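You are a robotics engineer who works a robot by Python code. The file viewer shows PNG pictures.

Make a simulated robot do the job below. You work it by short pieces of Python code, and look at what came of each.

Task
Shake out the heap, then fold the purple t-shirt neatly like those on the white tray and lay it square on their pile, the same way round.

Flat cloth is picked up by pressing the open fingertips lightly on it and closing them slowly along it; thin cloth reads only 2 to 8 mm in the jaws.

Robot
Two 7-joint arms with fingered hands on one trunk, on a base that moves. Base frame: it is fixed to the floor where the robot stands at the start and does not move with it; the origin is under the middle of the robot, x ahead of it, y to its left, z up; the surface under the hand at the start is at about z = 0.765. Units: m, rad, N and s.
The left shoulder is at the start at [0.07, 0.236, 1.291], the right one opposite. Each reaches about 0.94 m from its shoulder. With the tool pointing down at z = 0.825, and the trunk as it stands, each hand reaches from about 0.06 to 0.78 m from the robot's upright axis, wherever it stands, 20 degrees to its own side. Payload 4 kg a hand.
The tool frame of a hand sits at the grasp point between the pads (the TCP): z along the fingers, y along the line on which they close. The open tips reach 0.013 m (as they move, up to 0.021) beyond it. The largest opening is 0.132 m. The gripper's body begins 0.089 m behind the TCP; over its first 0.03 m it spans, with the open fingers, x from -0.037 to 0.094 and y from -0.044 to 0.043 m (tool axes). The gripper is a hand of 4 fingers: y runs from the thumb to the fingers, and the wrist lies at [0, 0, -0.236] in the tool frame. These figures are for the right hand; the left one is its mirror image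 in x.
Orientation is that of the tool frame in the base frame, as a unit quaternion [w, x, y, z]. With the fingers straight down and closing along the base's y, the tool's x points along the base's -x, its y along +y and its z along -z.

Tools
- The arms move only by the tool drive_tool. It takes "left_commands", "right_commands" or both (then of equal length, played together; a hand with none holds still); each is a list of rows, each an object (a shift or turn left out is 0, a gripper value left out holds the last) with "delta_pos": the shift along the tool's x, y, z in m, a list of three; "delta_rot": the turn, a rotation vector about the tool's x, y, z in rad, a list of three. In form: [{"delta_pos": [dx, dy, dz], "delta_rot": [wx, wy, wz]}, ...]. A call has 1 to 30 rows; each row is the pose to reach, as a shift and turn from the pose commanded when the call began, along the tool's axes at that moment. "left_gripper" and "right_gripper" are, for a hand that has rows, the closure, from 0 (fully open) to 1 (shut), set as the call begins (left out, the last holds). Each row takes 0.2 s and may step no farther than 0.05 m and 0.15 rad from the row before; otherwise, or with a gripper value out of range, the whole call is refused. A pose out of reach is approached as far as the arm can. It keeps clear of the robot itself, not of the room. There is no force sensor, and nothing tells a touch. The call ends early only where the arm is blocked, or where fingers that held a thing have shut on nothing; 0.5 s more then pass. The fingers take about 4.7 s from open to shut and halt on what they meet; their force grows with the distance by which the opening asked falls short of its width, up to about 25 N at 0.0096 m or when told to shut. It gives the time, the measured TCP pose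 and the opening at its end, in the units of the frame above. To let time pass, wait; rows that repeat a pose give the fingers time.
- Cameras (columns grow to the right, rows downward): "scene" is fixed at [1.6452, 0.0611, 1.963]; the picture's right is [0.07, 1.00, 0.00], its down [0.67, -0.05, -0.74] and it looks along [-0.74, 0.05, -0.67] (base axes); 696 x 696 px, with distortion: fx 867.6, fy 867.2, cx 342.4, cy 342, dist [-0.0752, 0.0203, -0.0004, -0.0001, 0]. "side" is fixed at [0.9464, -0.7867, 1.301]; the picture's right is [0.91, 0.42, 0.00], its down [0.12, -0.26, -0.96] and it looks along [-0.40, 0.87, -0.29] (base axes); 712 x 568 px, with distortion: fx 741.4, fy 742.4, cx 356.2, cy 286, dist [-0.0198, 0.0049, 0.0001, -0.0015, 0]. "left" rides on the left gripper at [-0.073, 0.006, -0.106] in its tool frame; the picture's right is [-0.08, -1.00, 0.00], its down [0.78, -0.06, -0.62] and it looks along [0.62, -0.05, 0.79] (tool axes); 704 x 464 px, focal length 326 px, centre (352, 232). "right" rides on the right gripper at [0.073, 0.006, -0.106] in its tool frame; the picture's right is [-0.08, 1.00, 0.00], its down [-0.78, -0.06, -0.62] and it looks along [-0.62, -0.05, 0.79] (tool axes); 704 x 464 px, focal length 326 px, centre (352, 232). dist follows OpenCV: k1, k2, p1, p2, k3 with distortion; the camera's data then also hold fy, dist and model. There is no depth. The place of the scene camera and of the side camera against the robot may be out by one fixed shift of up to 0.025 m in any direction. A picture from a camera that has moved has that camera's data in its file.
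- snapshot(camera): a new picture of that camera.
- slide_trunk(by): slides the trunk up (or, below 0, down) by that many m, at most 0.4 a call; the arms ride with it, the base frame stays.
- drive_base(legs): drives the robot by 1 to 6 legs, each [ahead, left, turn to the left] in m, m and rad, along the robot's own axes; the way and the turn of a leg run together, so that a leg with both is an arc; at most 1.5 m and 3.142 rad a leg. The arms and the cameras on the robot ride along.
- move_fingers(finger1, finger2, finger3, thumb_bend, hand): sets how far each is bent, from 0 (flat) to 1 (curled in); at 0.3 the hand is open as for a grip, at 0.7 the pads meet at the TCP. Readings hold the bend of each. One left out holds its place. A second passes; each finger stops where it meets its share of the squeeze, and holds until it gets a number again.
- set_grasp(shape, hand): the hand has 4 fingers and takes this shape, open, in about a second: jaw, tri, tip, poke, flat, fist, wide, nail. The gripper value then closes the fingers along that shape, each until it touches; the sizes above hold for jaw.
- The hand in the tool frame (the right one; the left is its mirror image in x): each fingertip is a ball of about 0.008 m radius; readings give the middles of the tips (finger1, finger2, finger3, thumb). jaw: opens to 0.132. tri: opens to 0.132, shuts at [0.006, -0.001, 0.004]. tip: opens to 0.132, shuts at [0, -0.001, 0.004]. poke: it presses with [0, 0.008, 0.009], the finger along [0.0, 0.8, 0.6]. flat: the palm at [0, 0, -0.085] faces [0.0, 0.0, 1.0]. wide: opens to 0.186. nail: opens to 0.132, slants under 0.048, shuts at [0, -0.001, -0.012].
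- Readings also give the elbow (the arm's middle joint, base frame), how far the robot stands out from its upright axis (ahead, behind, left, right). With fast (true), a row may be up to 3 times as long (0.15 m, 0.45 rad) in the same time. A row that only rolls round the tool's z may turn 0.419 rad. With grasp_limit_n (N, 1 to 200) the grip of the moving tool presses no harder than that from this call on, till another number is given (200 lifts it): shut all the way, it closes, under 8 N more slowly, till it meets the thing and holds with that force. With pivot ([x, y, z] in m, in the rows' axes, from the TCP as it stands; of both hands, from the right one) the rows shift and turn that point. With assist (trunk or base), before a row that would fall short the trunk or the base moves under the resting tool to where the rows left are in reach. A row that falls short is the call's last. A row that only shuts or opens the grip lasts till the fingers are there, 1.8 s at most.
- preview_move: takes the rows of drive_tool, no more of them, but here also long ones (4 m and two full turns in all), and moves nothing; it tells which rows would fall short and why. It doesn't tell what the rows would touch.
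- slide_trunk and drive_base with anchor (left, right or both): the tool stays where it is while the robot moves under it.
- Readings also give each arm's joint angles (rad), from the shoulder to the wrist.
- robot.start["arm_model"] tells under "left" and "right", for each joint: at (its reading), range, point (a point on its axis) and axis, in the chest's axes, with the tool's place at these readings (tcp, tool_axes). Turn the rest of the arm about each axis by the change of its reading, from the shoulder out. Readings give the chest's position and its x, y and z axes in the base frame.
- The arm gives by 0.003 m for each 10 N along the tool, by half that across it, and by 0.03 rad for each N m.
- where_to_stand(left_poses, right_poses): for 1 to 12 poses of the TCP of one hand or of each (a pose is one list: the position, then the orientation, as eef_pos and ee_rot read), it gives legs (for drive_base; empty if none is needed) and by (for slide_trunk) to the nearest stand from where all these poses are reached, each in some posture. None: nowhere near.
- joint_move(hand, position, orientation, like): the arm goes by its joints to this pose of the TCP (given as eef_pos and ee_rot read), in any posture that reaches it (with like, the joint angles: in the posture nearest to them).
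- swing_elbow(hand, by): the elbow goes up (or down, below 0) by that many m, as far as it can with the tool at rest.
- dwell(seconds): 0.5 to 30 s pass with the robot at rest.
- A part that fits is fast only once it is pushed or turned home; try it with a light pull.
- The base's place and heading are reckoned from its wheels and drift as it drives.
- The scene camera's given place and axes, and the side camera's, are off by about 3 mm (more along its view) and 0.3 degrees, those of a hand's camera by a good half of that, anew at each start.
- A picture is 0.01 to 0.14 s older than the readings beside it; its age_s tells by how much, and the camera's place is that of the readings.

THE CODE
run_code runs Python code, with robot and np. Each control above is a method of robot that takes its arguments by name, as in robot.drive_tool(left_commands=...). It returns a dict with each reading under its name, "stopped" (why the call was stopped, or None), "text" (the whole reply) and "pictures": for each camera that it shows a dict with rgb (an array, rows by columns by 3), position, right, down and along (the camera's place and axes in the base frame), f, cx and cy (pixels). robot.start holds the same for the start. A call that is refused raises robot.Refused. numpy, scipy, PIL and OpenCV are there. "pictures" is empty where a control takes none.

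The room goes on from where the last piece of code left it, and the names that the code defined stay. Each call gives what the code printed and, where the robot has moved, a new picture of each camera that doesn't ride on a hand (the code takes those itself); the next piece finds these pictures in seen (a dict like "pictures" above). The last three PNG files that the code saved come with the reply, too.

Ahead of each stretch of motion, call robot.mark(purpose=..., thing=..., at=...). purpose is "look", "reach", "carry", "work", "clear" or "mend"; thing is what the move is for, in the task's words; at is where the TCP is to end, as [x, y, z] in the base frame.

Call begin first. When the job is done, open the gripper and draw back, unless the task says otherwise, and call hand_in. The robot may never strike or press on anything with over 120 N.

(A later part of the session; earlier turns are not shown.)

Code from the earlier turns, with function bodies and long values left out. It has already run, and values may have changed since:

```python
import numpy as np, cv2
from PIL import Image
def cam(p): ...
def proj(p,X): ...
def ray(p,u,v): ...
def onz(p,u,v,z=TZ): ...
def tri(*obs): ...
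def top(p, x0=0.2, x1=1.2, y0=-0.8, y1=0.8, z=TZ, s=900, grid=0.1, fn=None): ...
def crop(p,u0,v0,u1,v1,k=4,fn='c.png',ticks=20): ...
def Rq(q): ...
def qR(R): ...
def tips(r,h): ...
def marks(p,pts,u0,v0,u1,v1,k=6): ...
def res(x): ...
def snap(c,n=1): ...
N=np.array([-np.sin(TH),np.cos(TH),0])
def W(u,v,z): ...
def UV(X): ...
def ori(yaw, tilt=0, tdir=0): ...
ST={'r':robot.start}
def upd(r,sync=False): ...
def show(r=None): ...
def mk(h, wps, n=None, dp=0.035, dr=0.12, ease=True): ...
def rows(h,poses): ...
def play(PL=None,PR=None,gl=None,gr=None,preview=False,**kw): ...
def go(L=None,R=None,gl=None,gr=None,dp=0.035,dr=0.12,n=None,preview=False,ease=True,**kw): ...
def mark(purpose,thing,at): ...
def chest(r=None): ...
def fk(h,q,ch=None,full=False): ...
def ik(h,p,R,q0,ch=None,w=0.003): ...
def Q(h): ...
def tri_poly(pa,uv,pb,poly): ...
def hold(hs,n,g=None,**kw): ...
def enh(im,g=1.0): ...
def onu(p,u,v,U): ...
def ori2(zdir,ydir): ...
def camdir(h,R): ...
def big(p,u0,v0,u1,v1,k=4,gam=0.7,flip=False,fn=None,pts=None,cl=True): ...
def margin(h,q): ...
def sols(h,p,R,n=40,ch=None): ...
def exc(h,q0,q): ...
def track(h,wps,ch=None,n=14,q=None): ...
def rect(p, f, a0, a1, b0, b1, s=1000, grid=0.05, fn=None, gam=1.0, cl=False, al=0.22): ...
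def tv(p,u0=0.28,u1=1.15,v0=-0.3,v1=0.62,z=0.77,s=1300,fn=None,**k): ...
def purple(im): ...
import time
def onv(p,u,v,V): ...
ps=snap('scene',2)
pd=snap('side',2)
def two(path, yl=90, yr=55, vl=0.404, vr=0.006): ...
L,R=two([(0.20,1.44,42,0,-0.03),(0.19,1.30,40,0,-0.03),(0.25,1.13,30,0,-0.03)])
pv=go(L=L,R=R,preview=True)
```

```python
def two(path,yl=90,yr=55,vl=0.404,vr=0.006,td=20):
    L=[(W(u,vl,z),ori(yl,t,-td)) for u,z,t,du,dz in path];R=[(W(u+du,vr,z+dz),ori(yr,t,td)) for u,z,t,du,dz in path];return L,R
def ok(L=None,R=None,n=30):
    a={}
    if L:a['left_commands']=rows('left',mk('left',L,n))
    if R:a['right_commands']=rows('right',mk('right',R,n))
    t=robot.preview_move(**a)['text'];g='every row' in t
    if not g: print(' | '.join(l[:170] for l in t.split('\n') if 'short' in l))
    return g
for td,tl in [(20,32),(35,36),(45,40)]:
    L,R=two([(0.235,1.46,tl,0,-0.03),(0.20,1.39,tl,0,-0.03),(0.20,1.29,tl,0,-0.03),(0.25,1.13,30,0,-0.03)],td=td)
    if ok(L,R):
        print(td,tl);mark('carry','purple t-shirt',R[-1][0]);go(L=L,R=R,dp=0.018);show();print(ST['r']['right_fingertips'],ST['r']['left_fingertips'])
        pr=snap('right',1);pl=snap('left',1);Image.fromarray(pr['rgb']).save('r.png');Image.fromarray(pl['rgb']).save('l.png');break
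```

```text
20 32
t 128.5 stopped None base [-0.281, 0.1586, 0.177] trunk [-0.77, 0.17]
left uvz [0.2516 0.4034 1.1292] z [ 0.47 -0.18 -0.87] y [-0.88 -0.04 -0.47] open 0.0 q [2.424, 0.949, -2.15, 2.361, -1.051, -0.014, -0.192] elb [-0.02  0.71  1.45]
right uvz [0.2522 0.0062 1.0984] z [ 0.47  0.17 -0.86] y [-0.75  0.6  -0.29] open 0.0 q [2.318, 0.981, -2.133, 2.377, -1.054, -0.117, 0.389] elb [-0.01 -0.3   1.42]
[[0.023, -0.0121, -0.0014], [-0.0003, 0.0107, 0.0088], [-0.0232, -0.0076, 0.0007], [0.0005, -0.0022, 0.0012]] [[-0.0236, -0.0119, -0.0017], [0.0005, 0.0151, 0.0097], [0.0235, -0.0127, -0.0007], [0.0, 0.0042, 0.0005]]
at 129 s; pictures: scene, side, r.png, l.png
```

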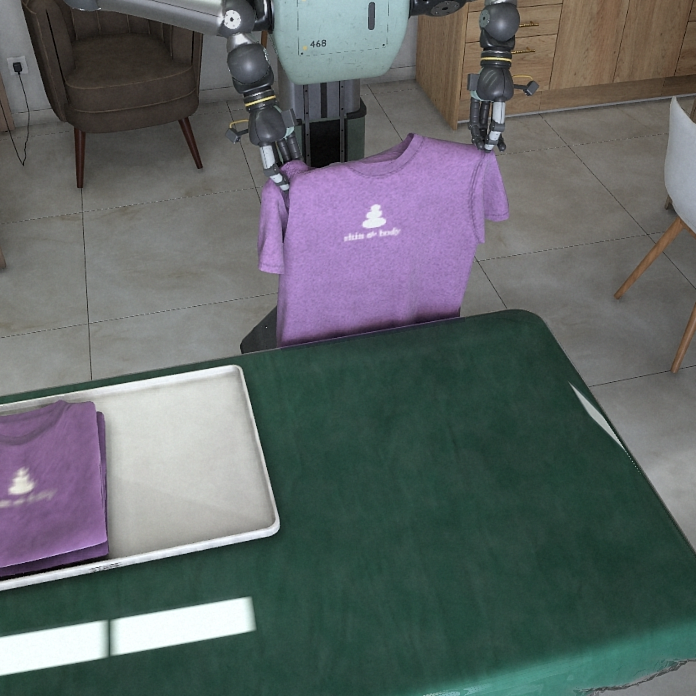

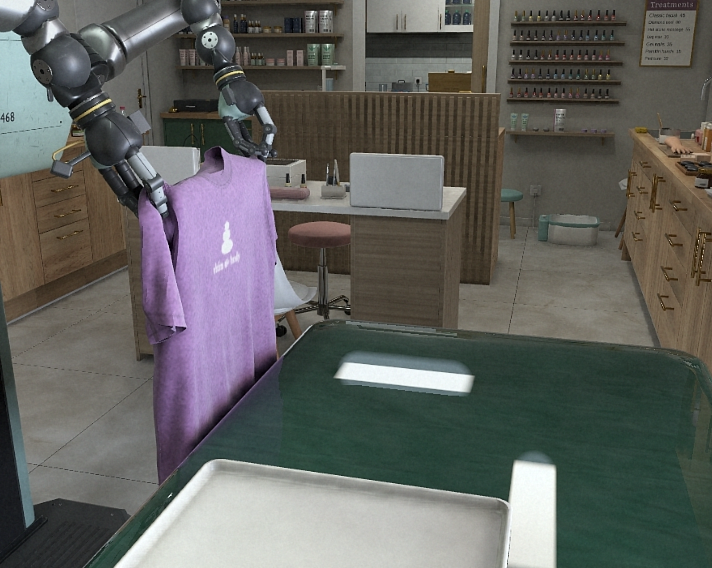

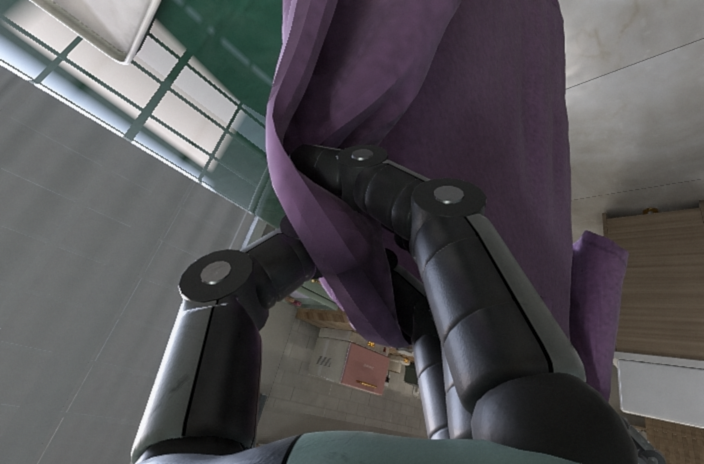

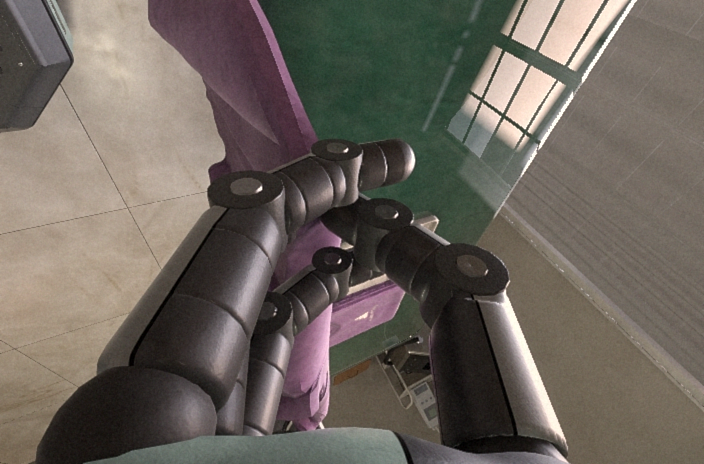

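```python
def pose(p,R): return [float(x) for x in p]+qR(R)
for U,t in [(0.95,30),(0.95,0),(1.02,0)]:
    r=robot.where_to_stand(left_poses=[pose(W(U,0.404,0.785),ori(90,t,0))],right_poses=[pose(W(U-0.03,0.006,0.785),ori(70,t,0))]);print(U,t,r['text'])
tv(pl,u0=-0.4,u1=0.9,v0=-0.5,v1=0.8,z=0.0,s=600,grid=0.1,fn='a.png');
print([UV(onz(pl,72,70,z)) for z in (0.1,0.2,0.3)],[UV(onz(pd,125,510,z)) for z in (0.1,0.2,0.3)])
```

```text
0.95 30 legs: [[0.45, -0.225, 0.0]]
by: -0.3
0.95 0 legs: [[0.9, 0.45, 0.0], [0.0, 0.0, -0.524]]
by: -0.1
1.02 0 legs: [[0.975, 0.45, 0.0], [0.0, 0.0, -0.524]]
by: -0.1
[array([-0.0078,  0.054 ,  0.1   ]), array([0.011 , 0.0938, 0.2   ]), array([0.0298, 0.1336, 0.3   ])] [array([-0.2945,  0.6342,  0.1   ]), array([-0.204 ,  0.5039,  0.2   ]), array([-0.1134,  0.3735,  0.3   ])]
at 130 s; pictures: scene, side, a.png
```

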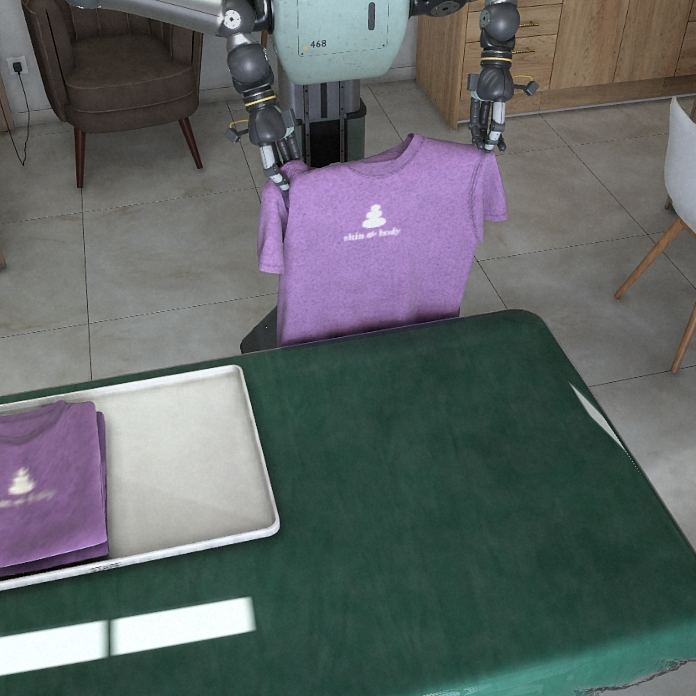

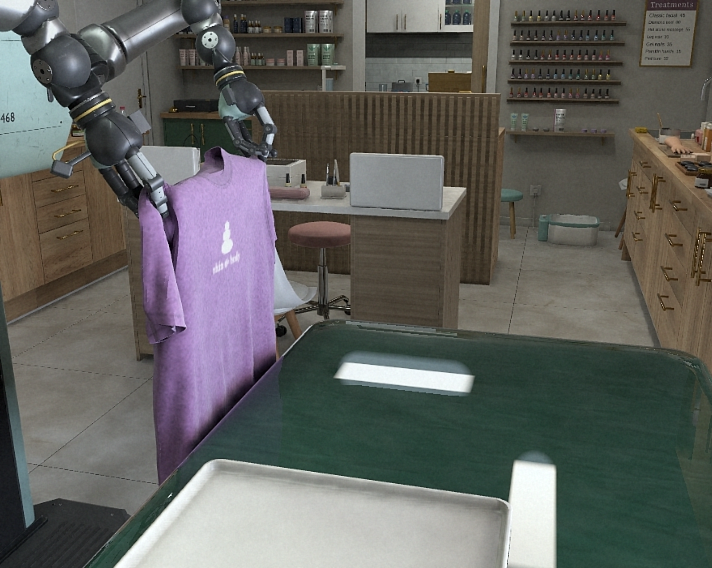

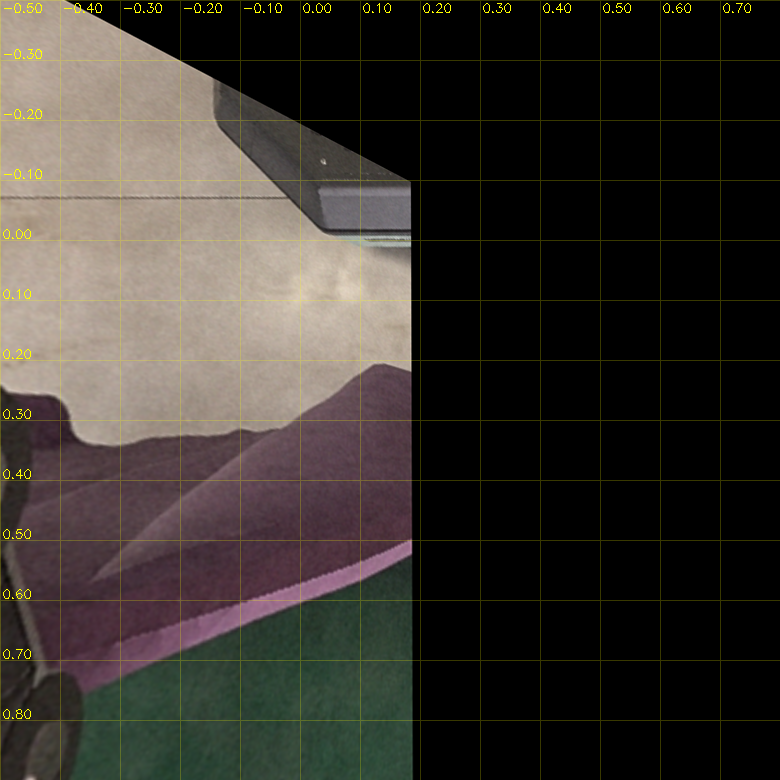

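```python
mark('carry','purple t-shirt',W(0.745,0.01,0.945))
upd(robot.slide_trunk(by=-0.16),True)
L,R=two([(0.33,0.965,30,-0.01,-0.027),(0.42,0.965,28,-0.025,-0.018)],yr=62,td=15)
if ok(L,R):
    go(L=L,R=R,dp=0.025);show()
    pr=snap('right',1);pl=snap('left',1);Image.fromarray(np.hstack([pr['rgb'],pl['rgb']])).save('a.png')
    pd=snap('side',1);Image.fromarray(pd['rgb']).save('b.png')
    upd(robot.drive_base(legs=[[0.35,0.0,0.0]]),True);show()
    print(ST['r']['right_fingertips'],ST['r']['left_fingertips'])
```

```text
t 135.0 stopped None base [-0.281, 0.1586, 0.177] trunk [-0.61, 0.33]
left uvz [0.42   0.4035 0.9648] z [ 0.46 -0.12 -0.88] y [-0.89 -0.02 -0.46] open 0.0 q [2.208, 0.644, -2.166, 1.73, -0.953, 0.103, -0.482] elb [0.07 0.63 1.29]
right uvz [0.3957 0.0049 0.9457] z [ 0.45  0.12 -0.88] y [-0.8   0.49 -0.34] open 0.0 q [2.187, 0.719, -2.147, 1.836, -0.969, 0.037, 0.033] elb [ 0.06 -0.24  1.28]
t 139.0 stopped None base [0.0645, 0.2233, 0.184] trunk [-0.609, 0.331]
left uvz [0.771  0.4089 0.9639] z [ 0.46 -0.11 -0.88] y [-0.89 -0.03 -0.46] open 0.0 q [2.224, 0.635, -2.192, 1.728, -0.935, 0.117, -0.475] elb [0.41 0.63 1.29]
right uvz [0.7479 0.0104 0.9454] z [ 0.45  0.12 -0.88] y [-0.8   0.49 -0.34] open 0.0 q [2.204, 0.709, -2.169, 1.838, -0.953, 0.045, 0.042] elb [ 0.41 -0.23  1.28]
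[[0.023, -0.0121, -0.0014], [-0.0003, 0.0107, 0.0088], [-0.0232, -0.0076, 0.0007], [0.0005, -0.0022, 0.0012]] [[-0.0236, -0.0119, -0.0017], [0.0, 0.0163, 0.0098], [0.0235, -0.0127, -0.0007], [0.0, 0.0042, 0.0005]]
at 139 s; pictures: scene, side, a.png, b.png
```

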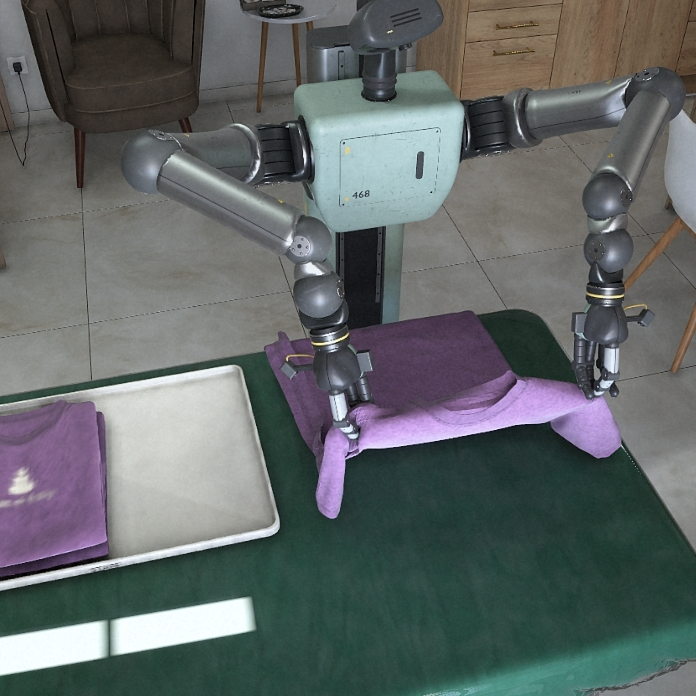

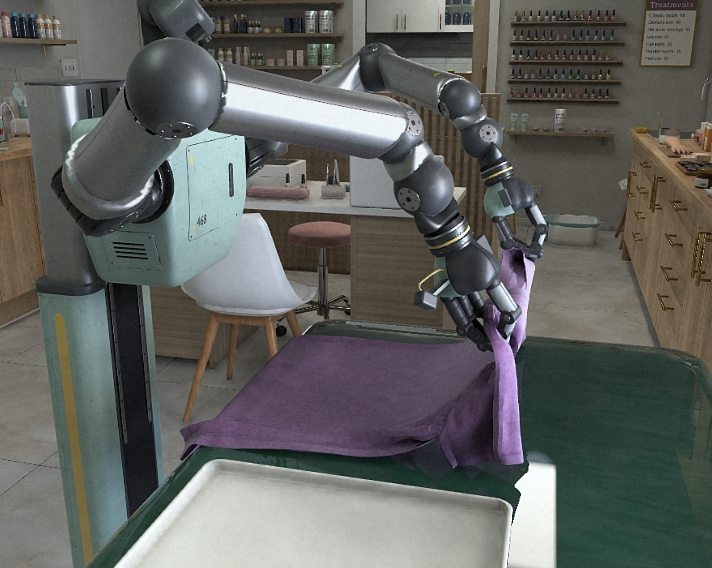

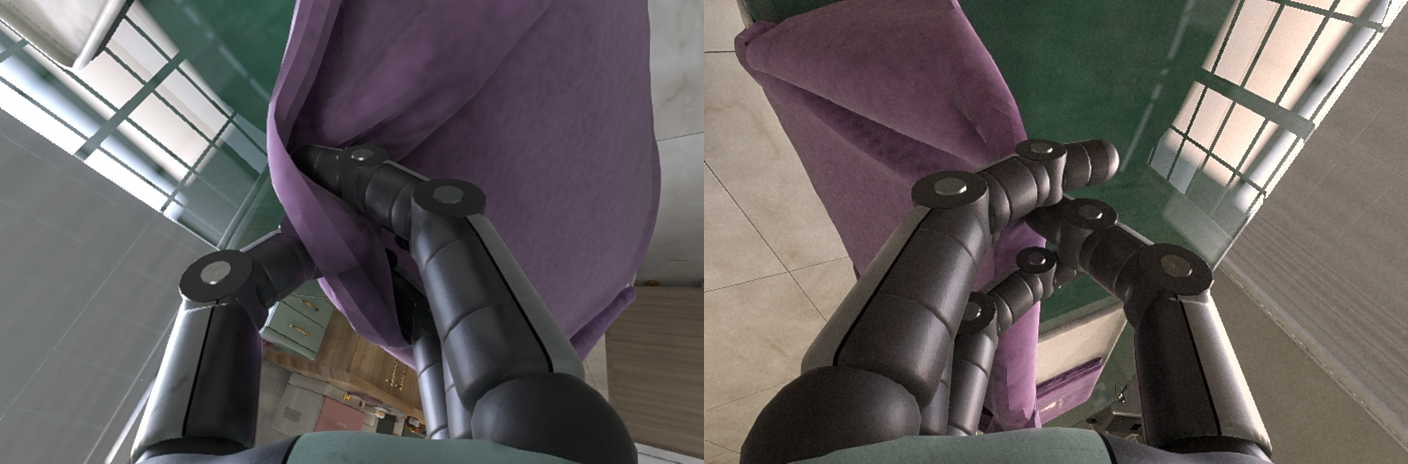

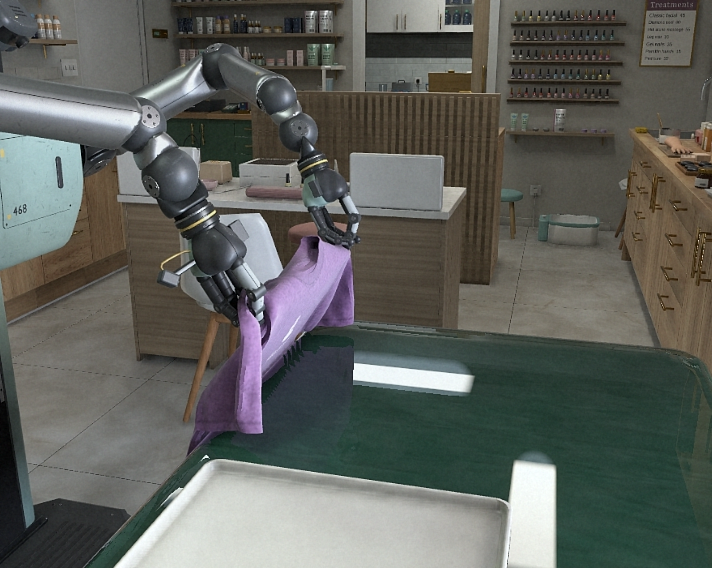

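```python
ps=snap('scene',4);pd=snap('side',4)
tv(ps,fn='a.png',gam=0.8);big(pd,160,300,560,500,4,0.7,False,'b.png')
print(tri_poly(ps,(266,348),pd,[(180,430),(186,445),(182,458)]))
tp=np.vstack([tips(ST['r'],'left'),tips(ST['r'],'right')])
a=big(ps,310,380,390,460,8,0.8,pts=tp);b=big(ps,560,340,640,420,8,0.8,pts=tp);c=big(pd,450,290,530,370,8,0.7,pts=tp);d=big(pd,485,195,565,275,8,0.7,pts=tp)
Image.fromarray(np.vstack([np.hstack([a,b]),np.hstack([c,d])])).save('c.png')
```

```text
(array([ 0.296 , -0.0627,  0.7417]), 0.0004, array([182., 458.]))
at 140 s; pictures: a.png, b.png, c.png
```

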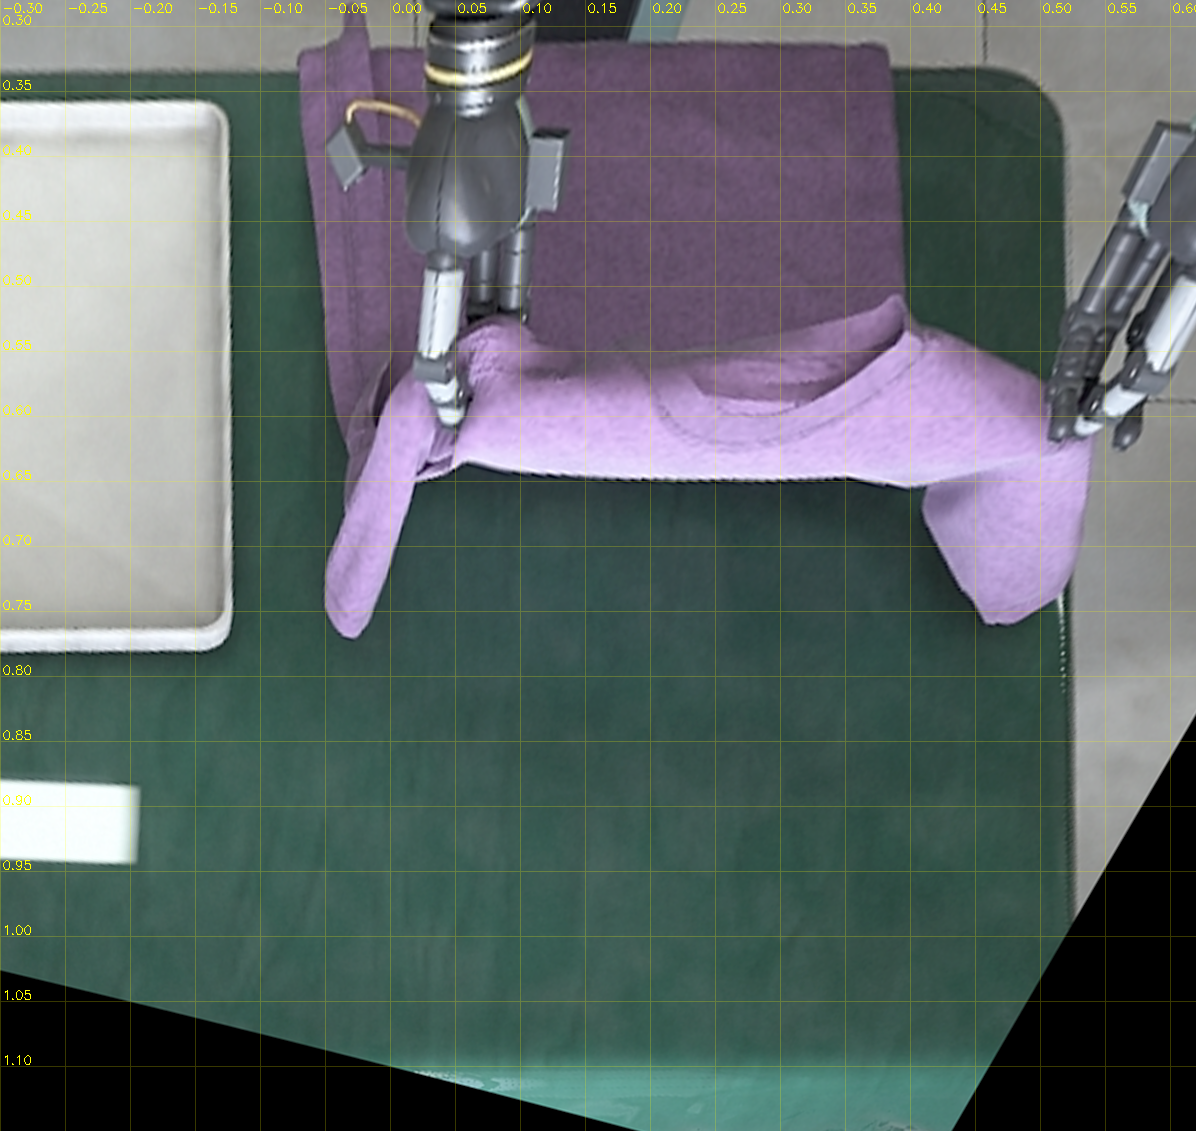

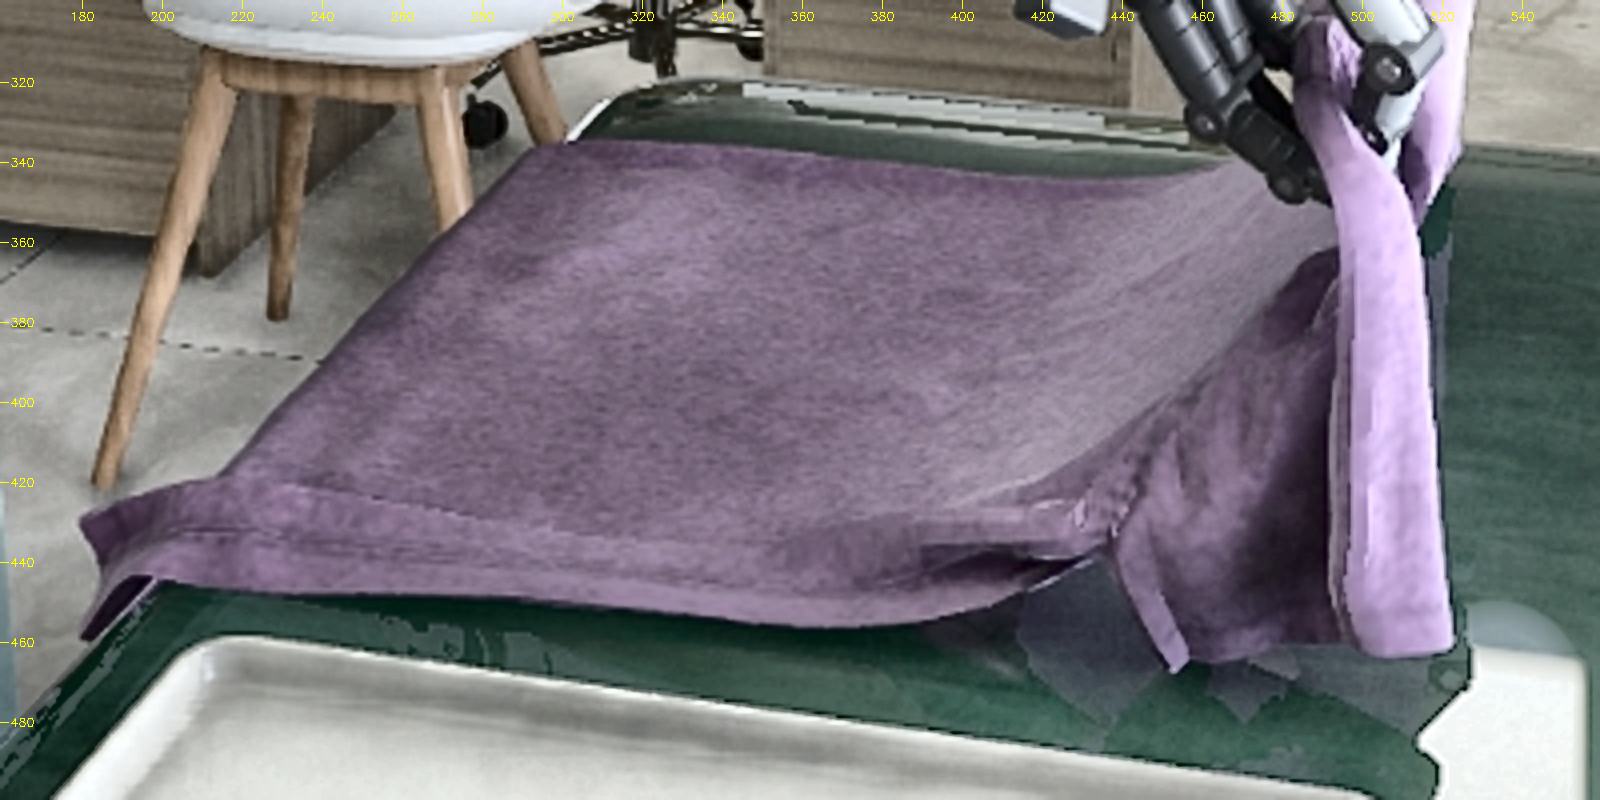

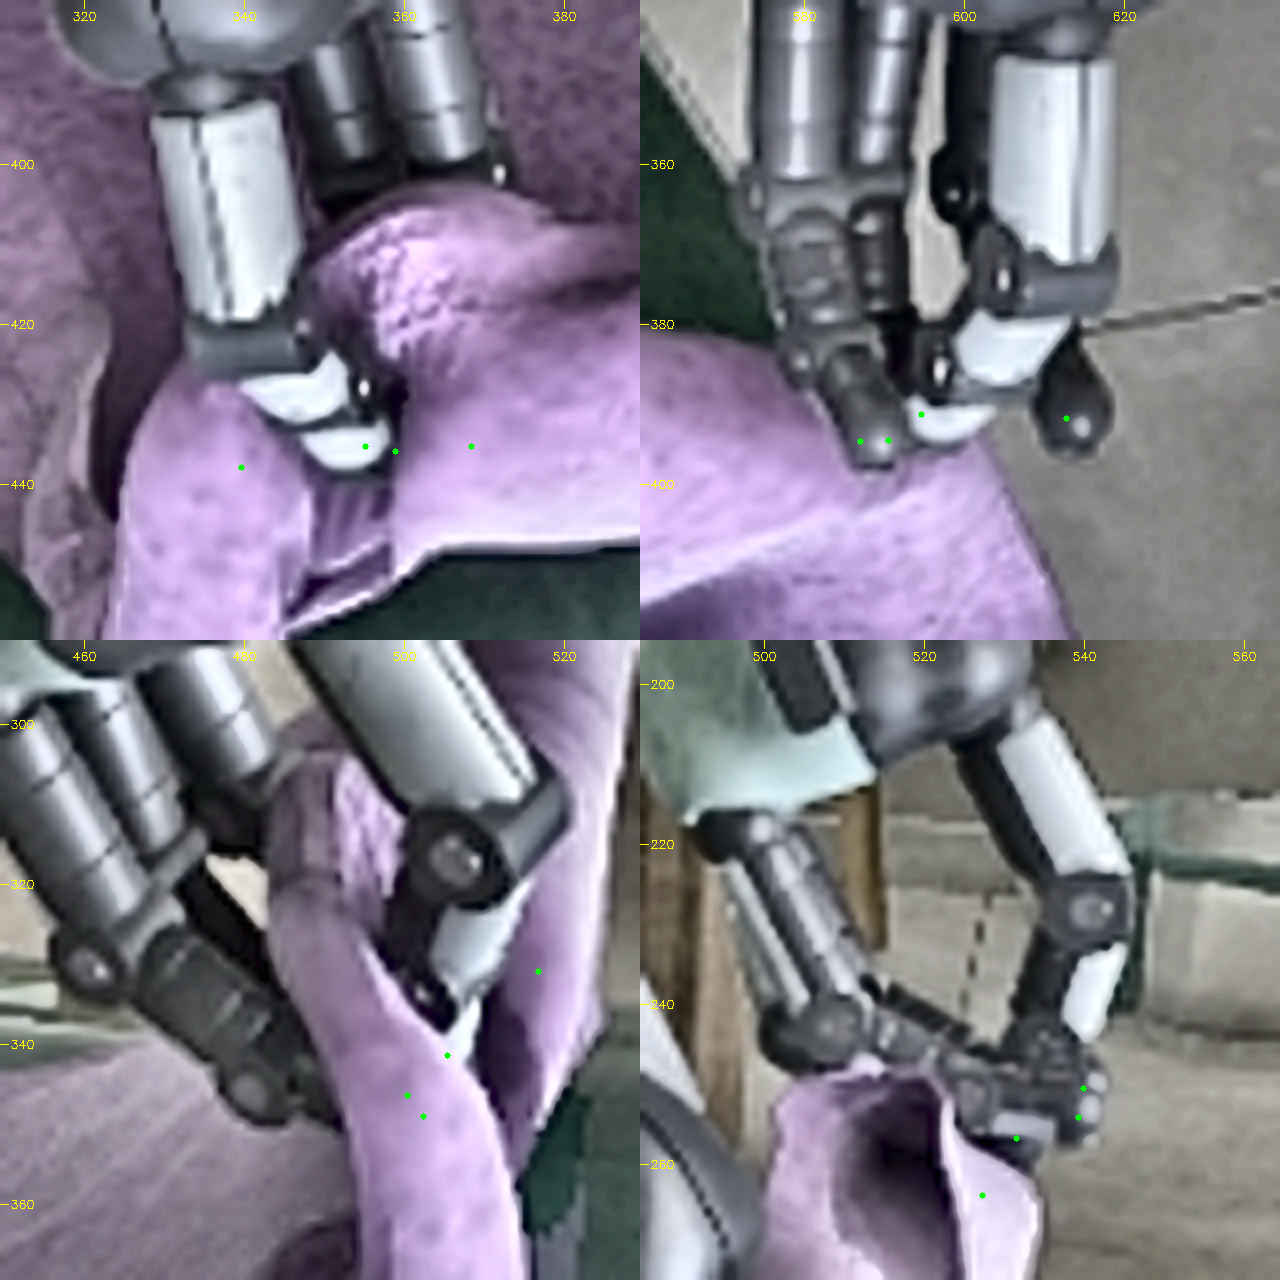

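```python
for tl in (24,28,33):
    L=[(W(0.83,0.392,0.90),ori(90,28,-10)),(W(0.89,0.378,0.835),ori(90,tl,-5)),(W(0.915,0.392,0.805),ori(90,tl,0)),(W(0.932,0.413,0.797),ori(90,tl,0))]
    R=[(W(0.805,0.032,0.89),ori(45,28,5)),(W(0.862,0.048,0.832),ori(45,tl,0)),(W(0.887,0.035,0.805),ori(60,tl,0)),(W(0.904,0.012,0.797),ori(75,tl,0))]
    if ok(L,R):
        print(tl);mark('carry','purple t-shirt',R[-1][0]);go(L=L,R=R,dp=0.016,dr=0.08);show();break
print(ST['r']['right_fingertips'],ST['r']['left_fingertips'])
ps=snap('scene',3);pd=snap('side',3);pr=snap('right',2);pl=snap('left',2)
tv(ps,fn='a.png',gam=0.8);big(pd,160,300,712,560,3,0.7,False,'b.png');Image.fromarray(np.hstack([pr['rgb'],pl['rgb']])).save('c.png')
```

```text
24
t 144.8 stopped None base [0.0646, 0.2233, 0.184] trunk [-0.609, 0.331]
left uvz [0.9339 0.4114 0.798 ] z [ 0.4  -0.01 -0.92] y [-0.92  0.   -0.4 ] open 0.0 q [1.635, 0.105, -2.231, 0.548, -0.86, 0.349, -0.883] elb [0.52 0.46 1.13]
right uvz [0.9042 0.0124 0.7971] z [ 0.41  0.   -0.91] y [-0.88  0.25 -0.4 ] open 0.0 q [1.731, 0.255, -2.22, 0.918, -0.836, 0.187, -0.487] elb [ 0.51 -0.09  1.17]
[[0.023, -0.0121, -0.0014], [-0.0003, 0.0107, 0.0088], [-0.023, -0.0088, -0.0004], [0.0002, -0.0003, 0.0011]] [[-0.0236, -0.0119, -0.0017], [0.0, 0.0163, 0.0098], [0.0235, -0.0127, -0.0007], [0.0, 0.0042, 0.0005]]
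at 145 s; pictures: scene, side, a.png, b.png, c.png
```

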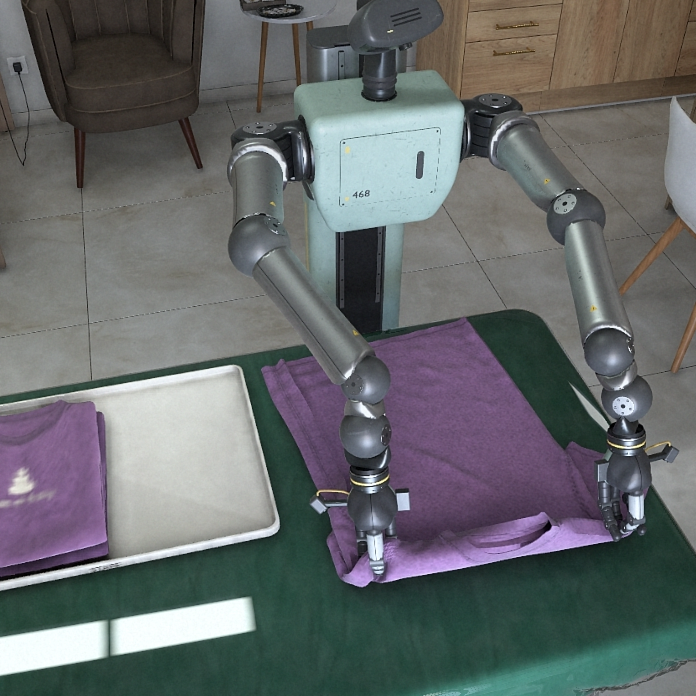

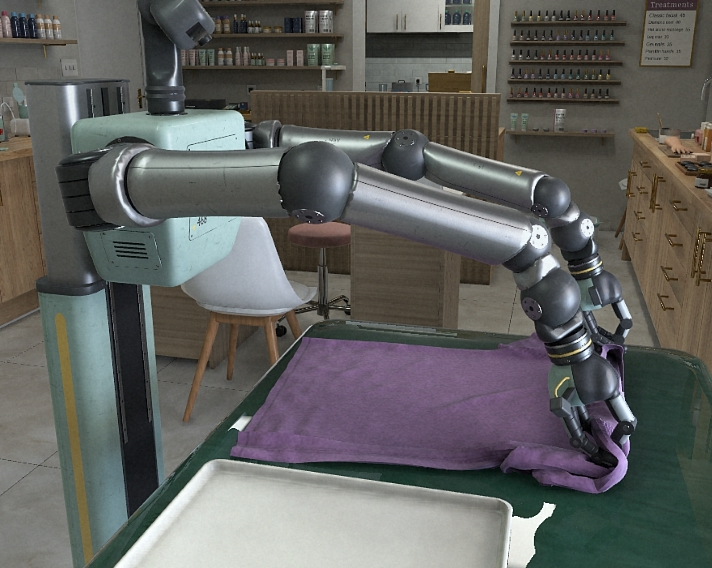

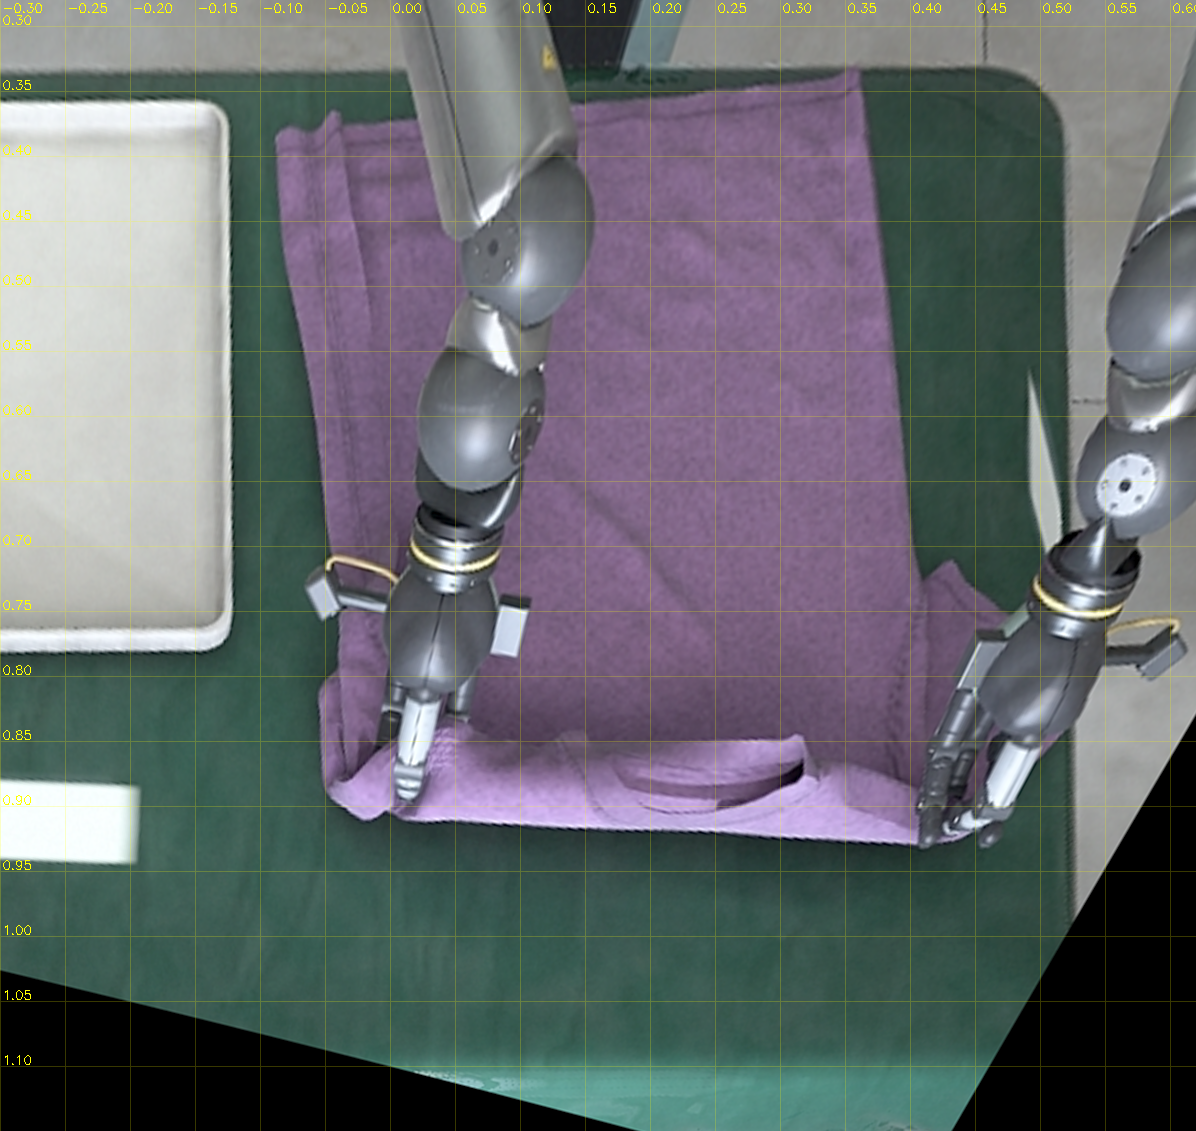

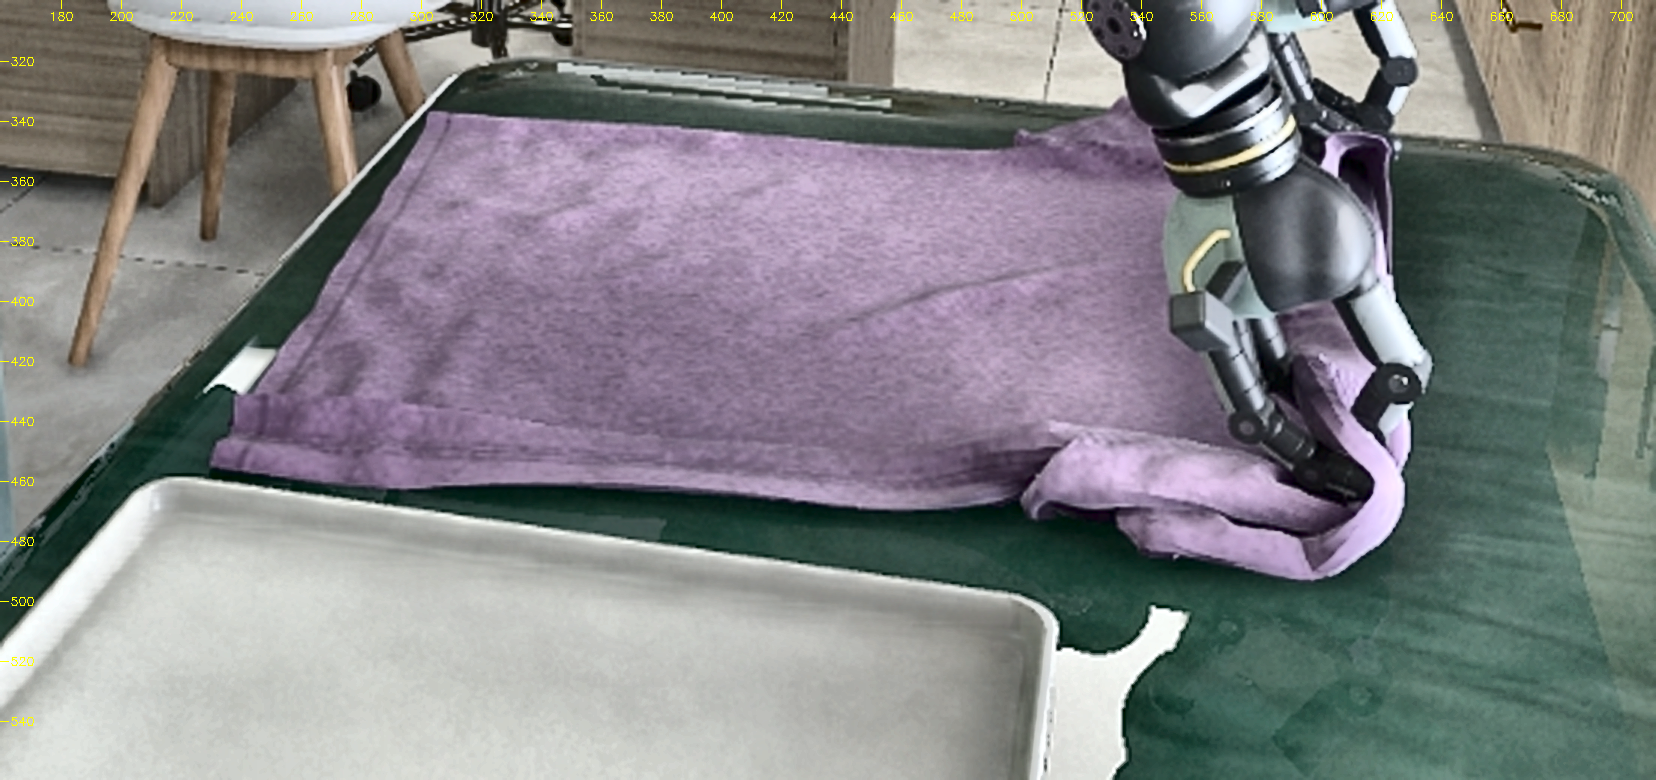

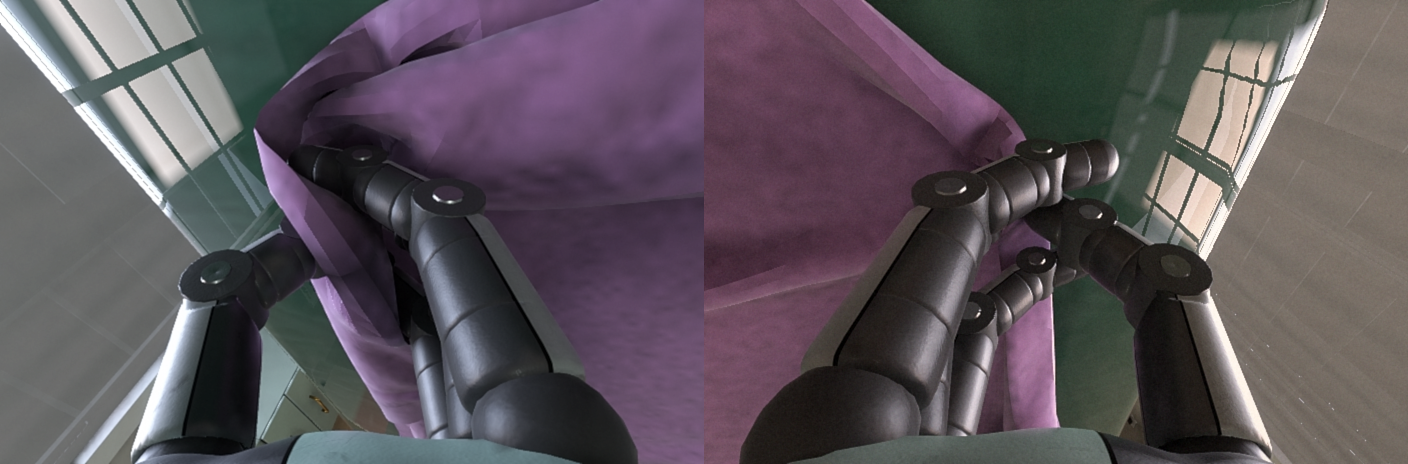

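```python
L0=[(W(0.935,0.412,0.812),None)];R0=[(W(0.908,0.012,0.812),None)]
L=[(W(0.93,0.42,0.89),ori(90,26,0)),(W(0.80,0.53,0.96),ori(90,10,0))];R=[(W(0.915,0.005,0.89),ori(80,24,0)),(W(0.80,-0.12,0.96),ori(90,10,0))]
if ok(L0+L,R0+R):
    mark('clear','purple t-shirt',R[-1][0])
    go(L=L0,R=R0,gl=0.6,gr=0.6,n=9,ease=False);print(ST['r']['left_opening'],ST['r']['right_opening'],ST['r']['t'])
    go(L=L,R=R,dp=0.025);show()
ps=snap('scene',4);pd=snap('side',4);pr=snap('right',4);pl=snap('left',4)
tv(ps,fn='a.png',gam=0.8);big(pd,160,300,712,560,3,0.7,False,'b.png');Image.fromarray(np.hstack([pr['rgb'],pl['rgb']])).save('c.png')
```

```text
0.0524 0.052 148.4
t 152.3 stopped None base [0.0646, 0.2233, 0.184] trunk [-0.609, 0.331]
left uvz [0.8    0.5305 0.9609] z [ 0.18 -0.   -0.98] y [-0.98 -0.   -0.18] open 0.0524 q [2.073, 0.504, -2.171, 1.084, -1.307, 0.454, -1.021] elb [0.46 0.59 1.27]
right uvz [ 0.7999 -0.1203  0.9604] z [ 0.17  0.   -0.98] y [-0.98 -0.   -0.17] open 0.0524 q [2.112, 0.522, -2.25, 1.121, -1.258, 0.49, -0.998] elb [ 0.45 -0.18  1.27]
at 152 s; pictures: scene, side, a.png, b.png, c.png
```

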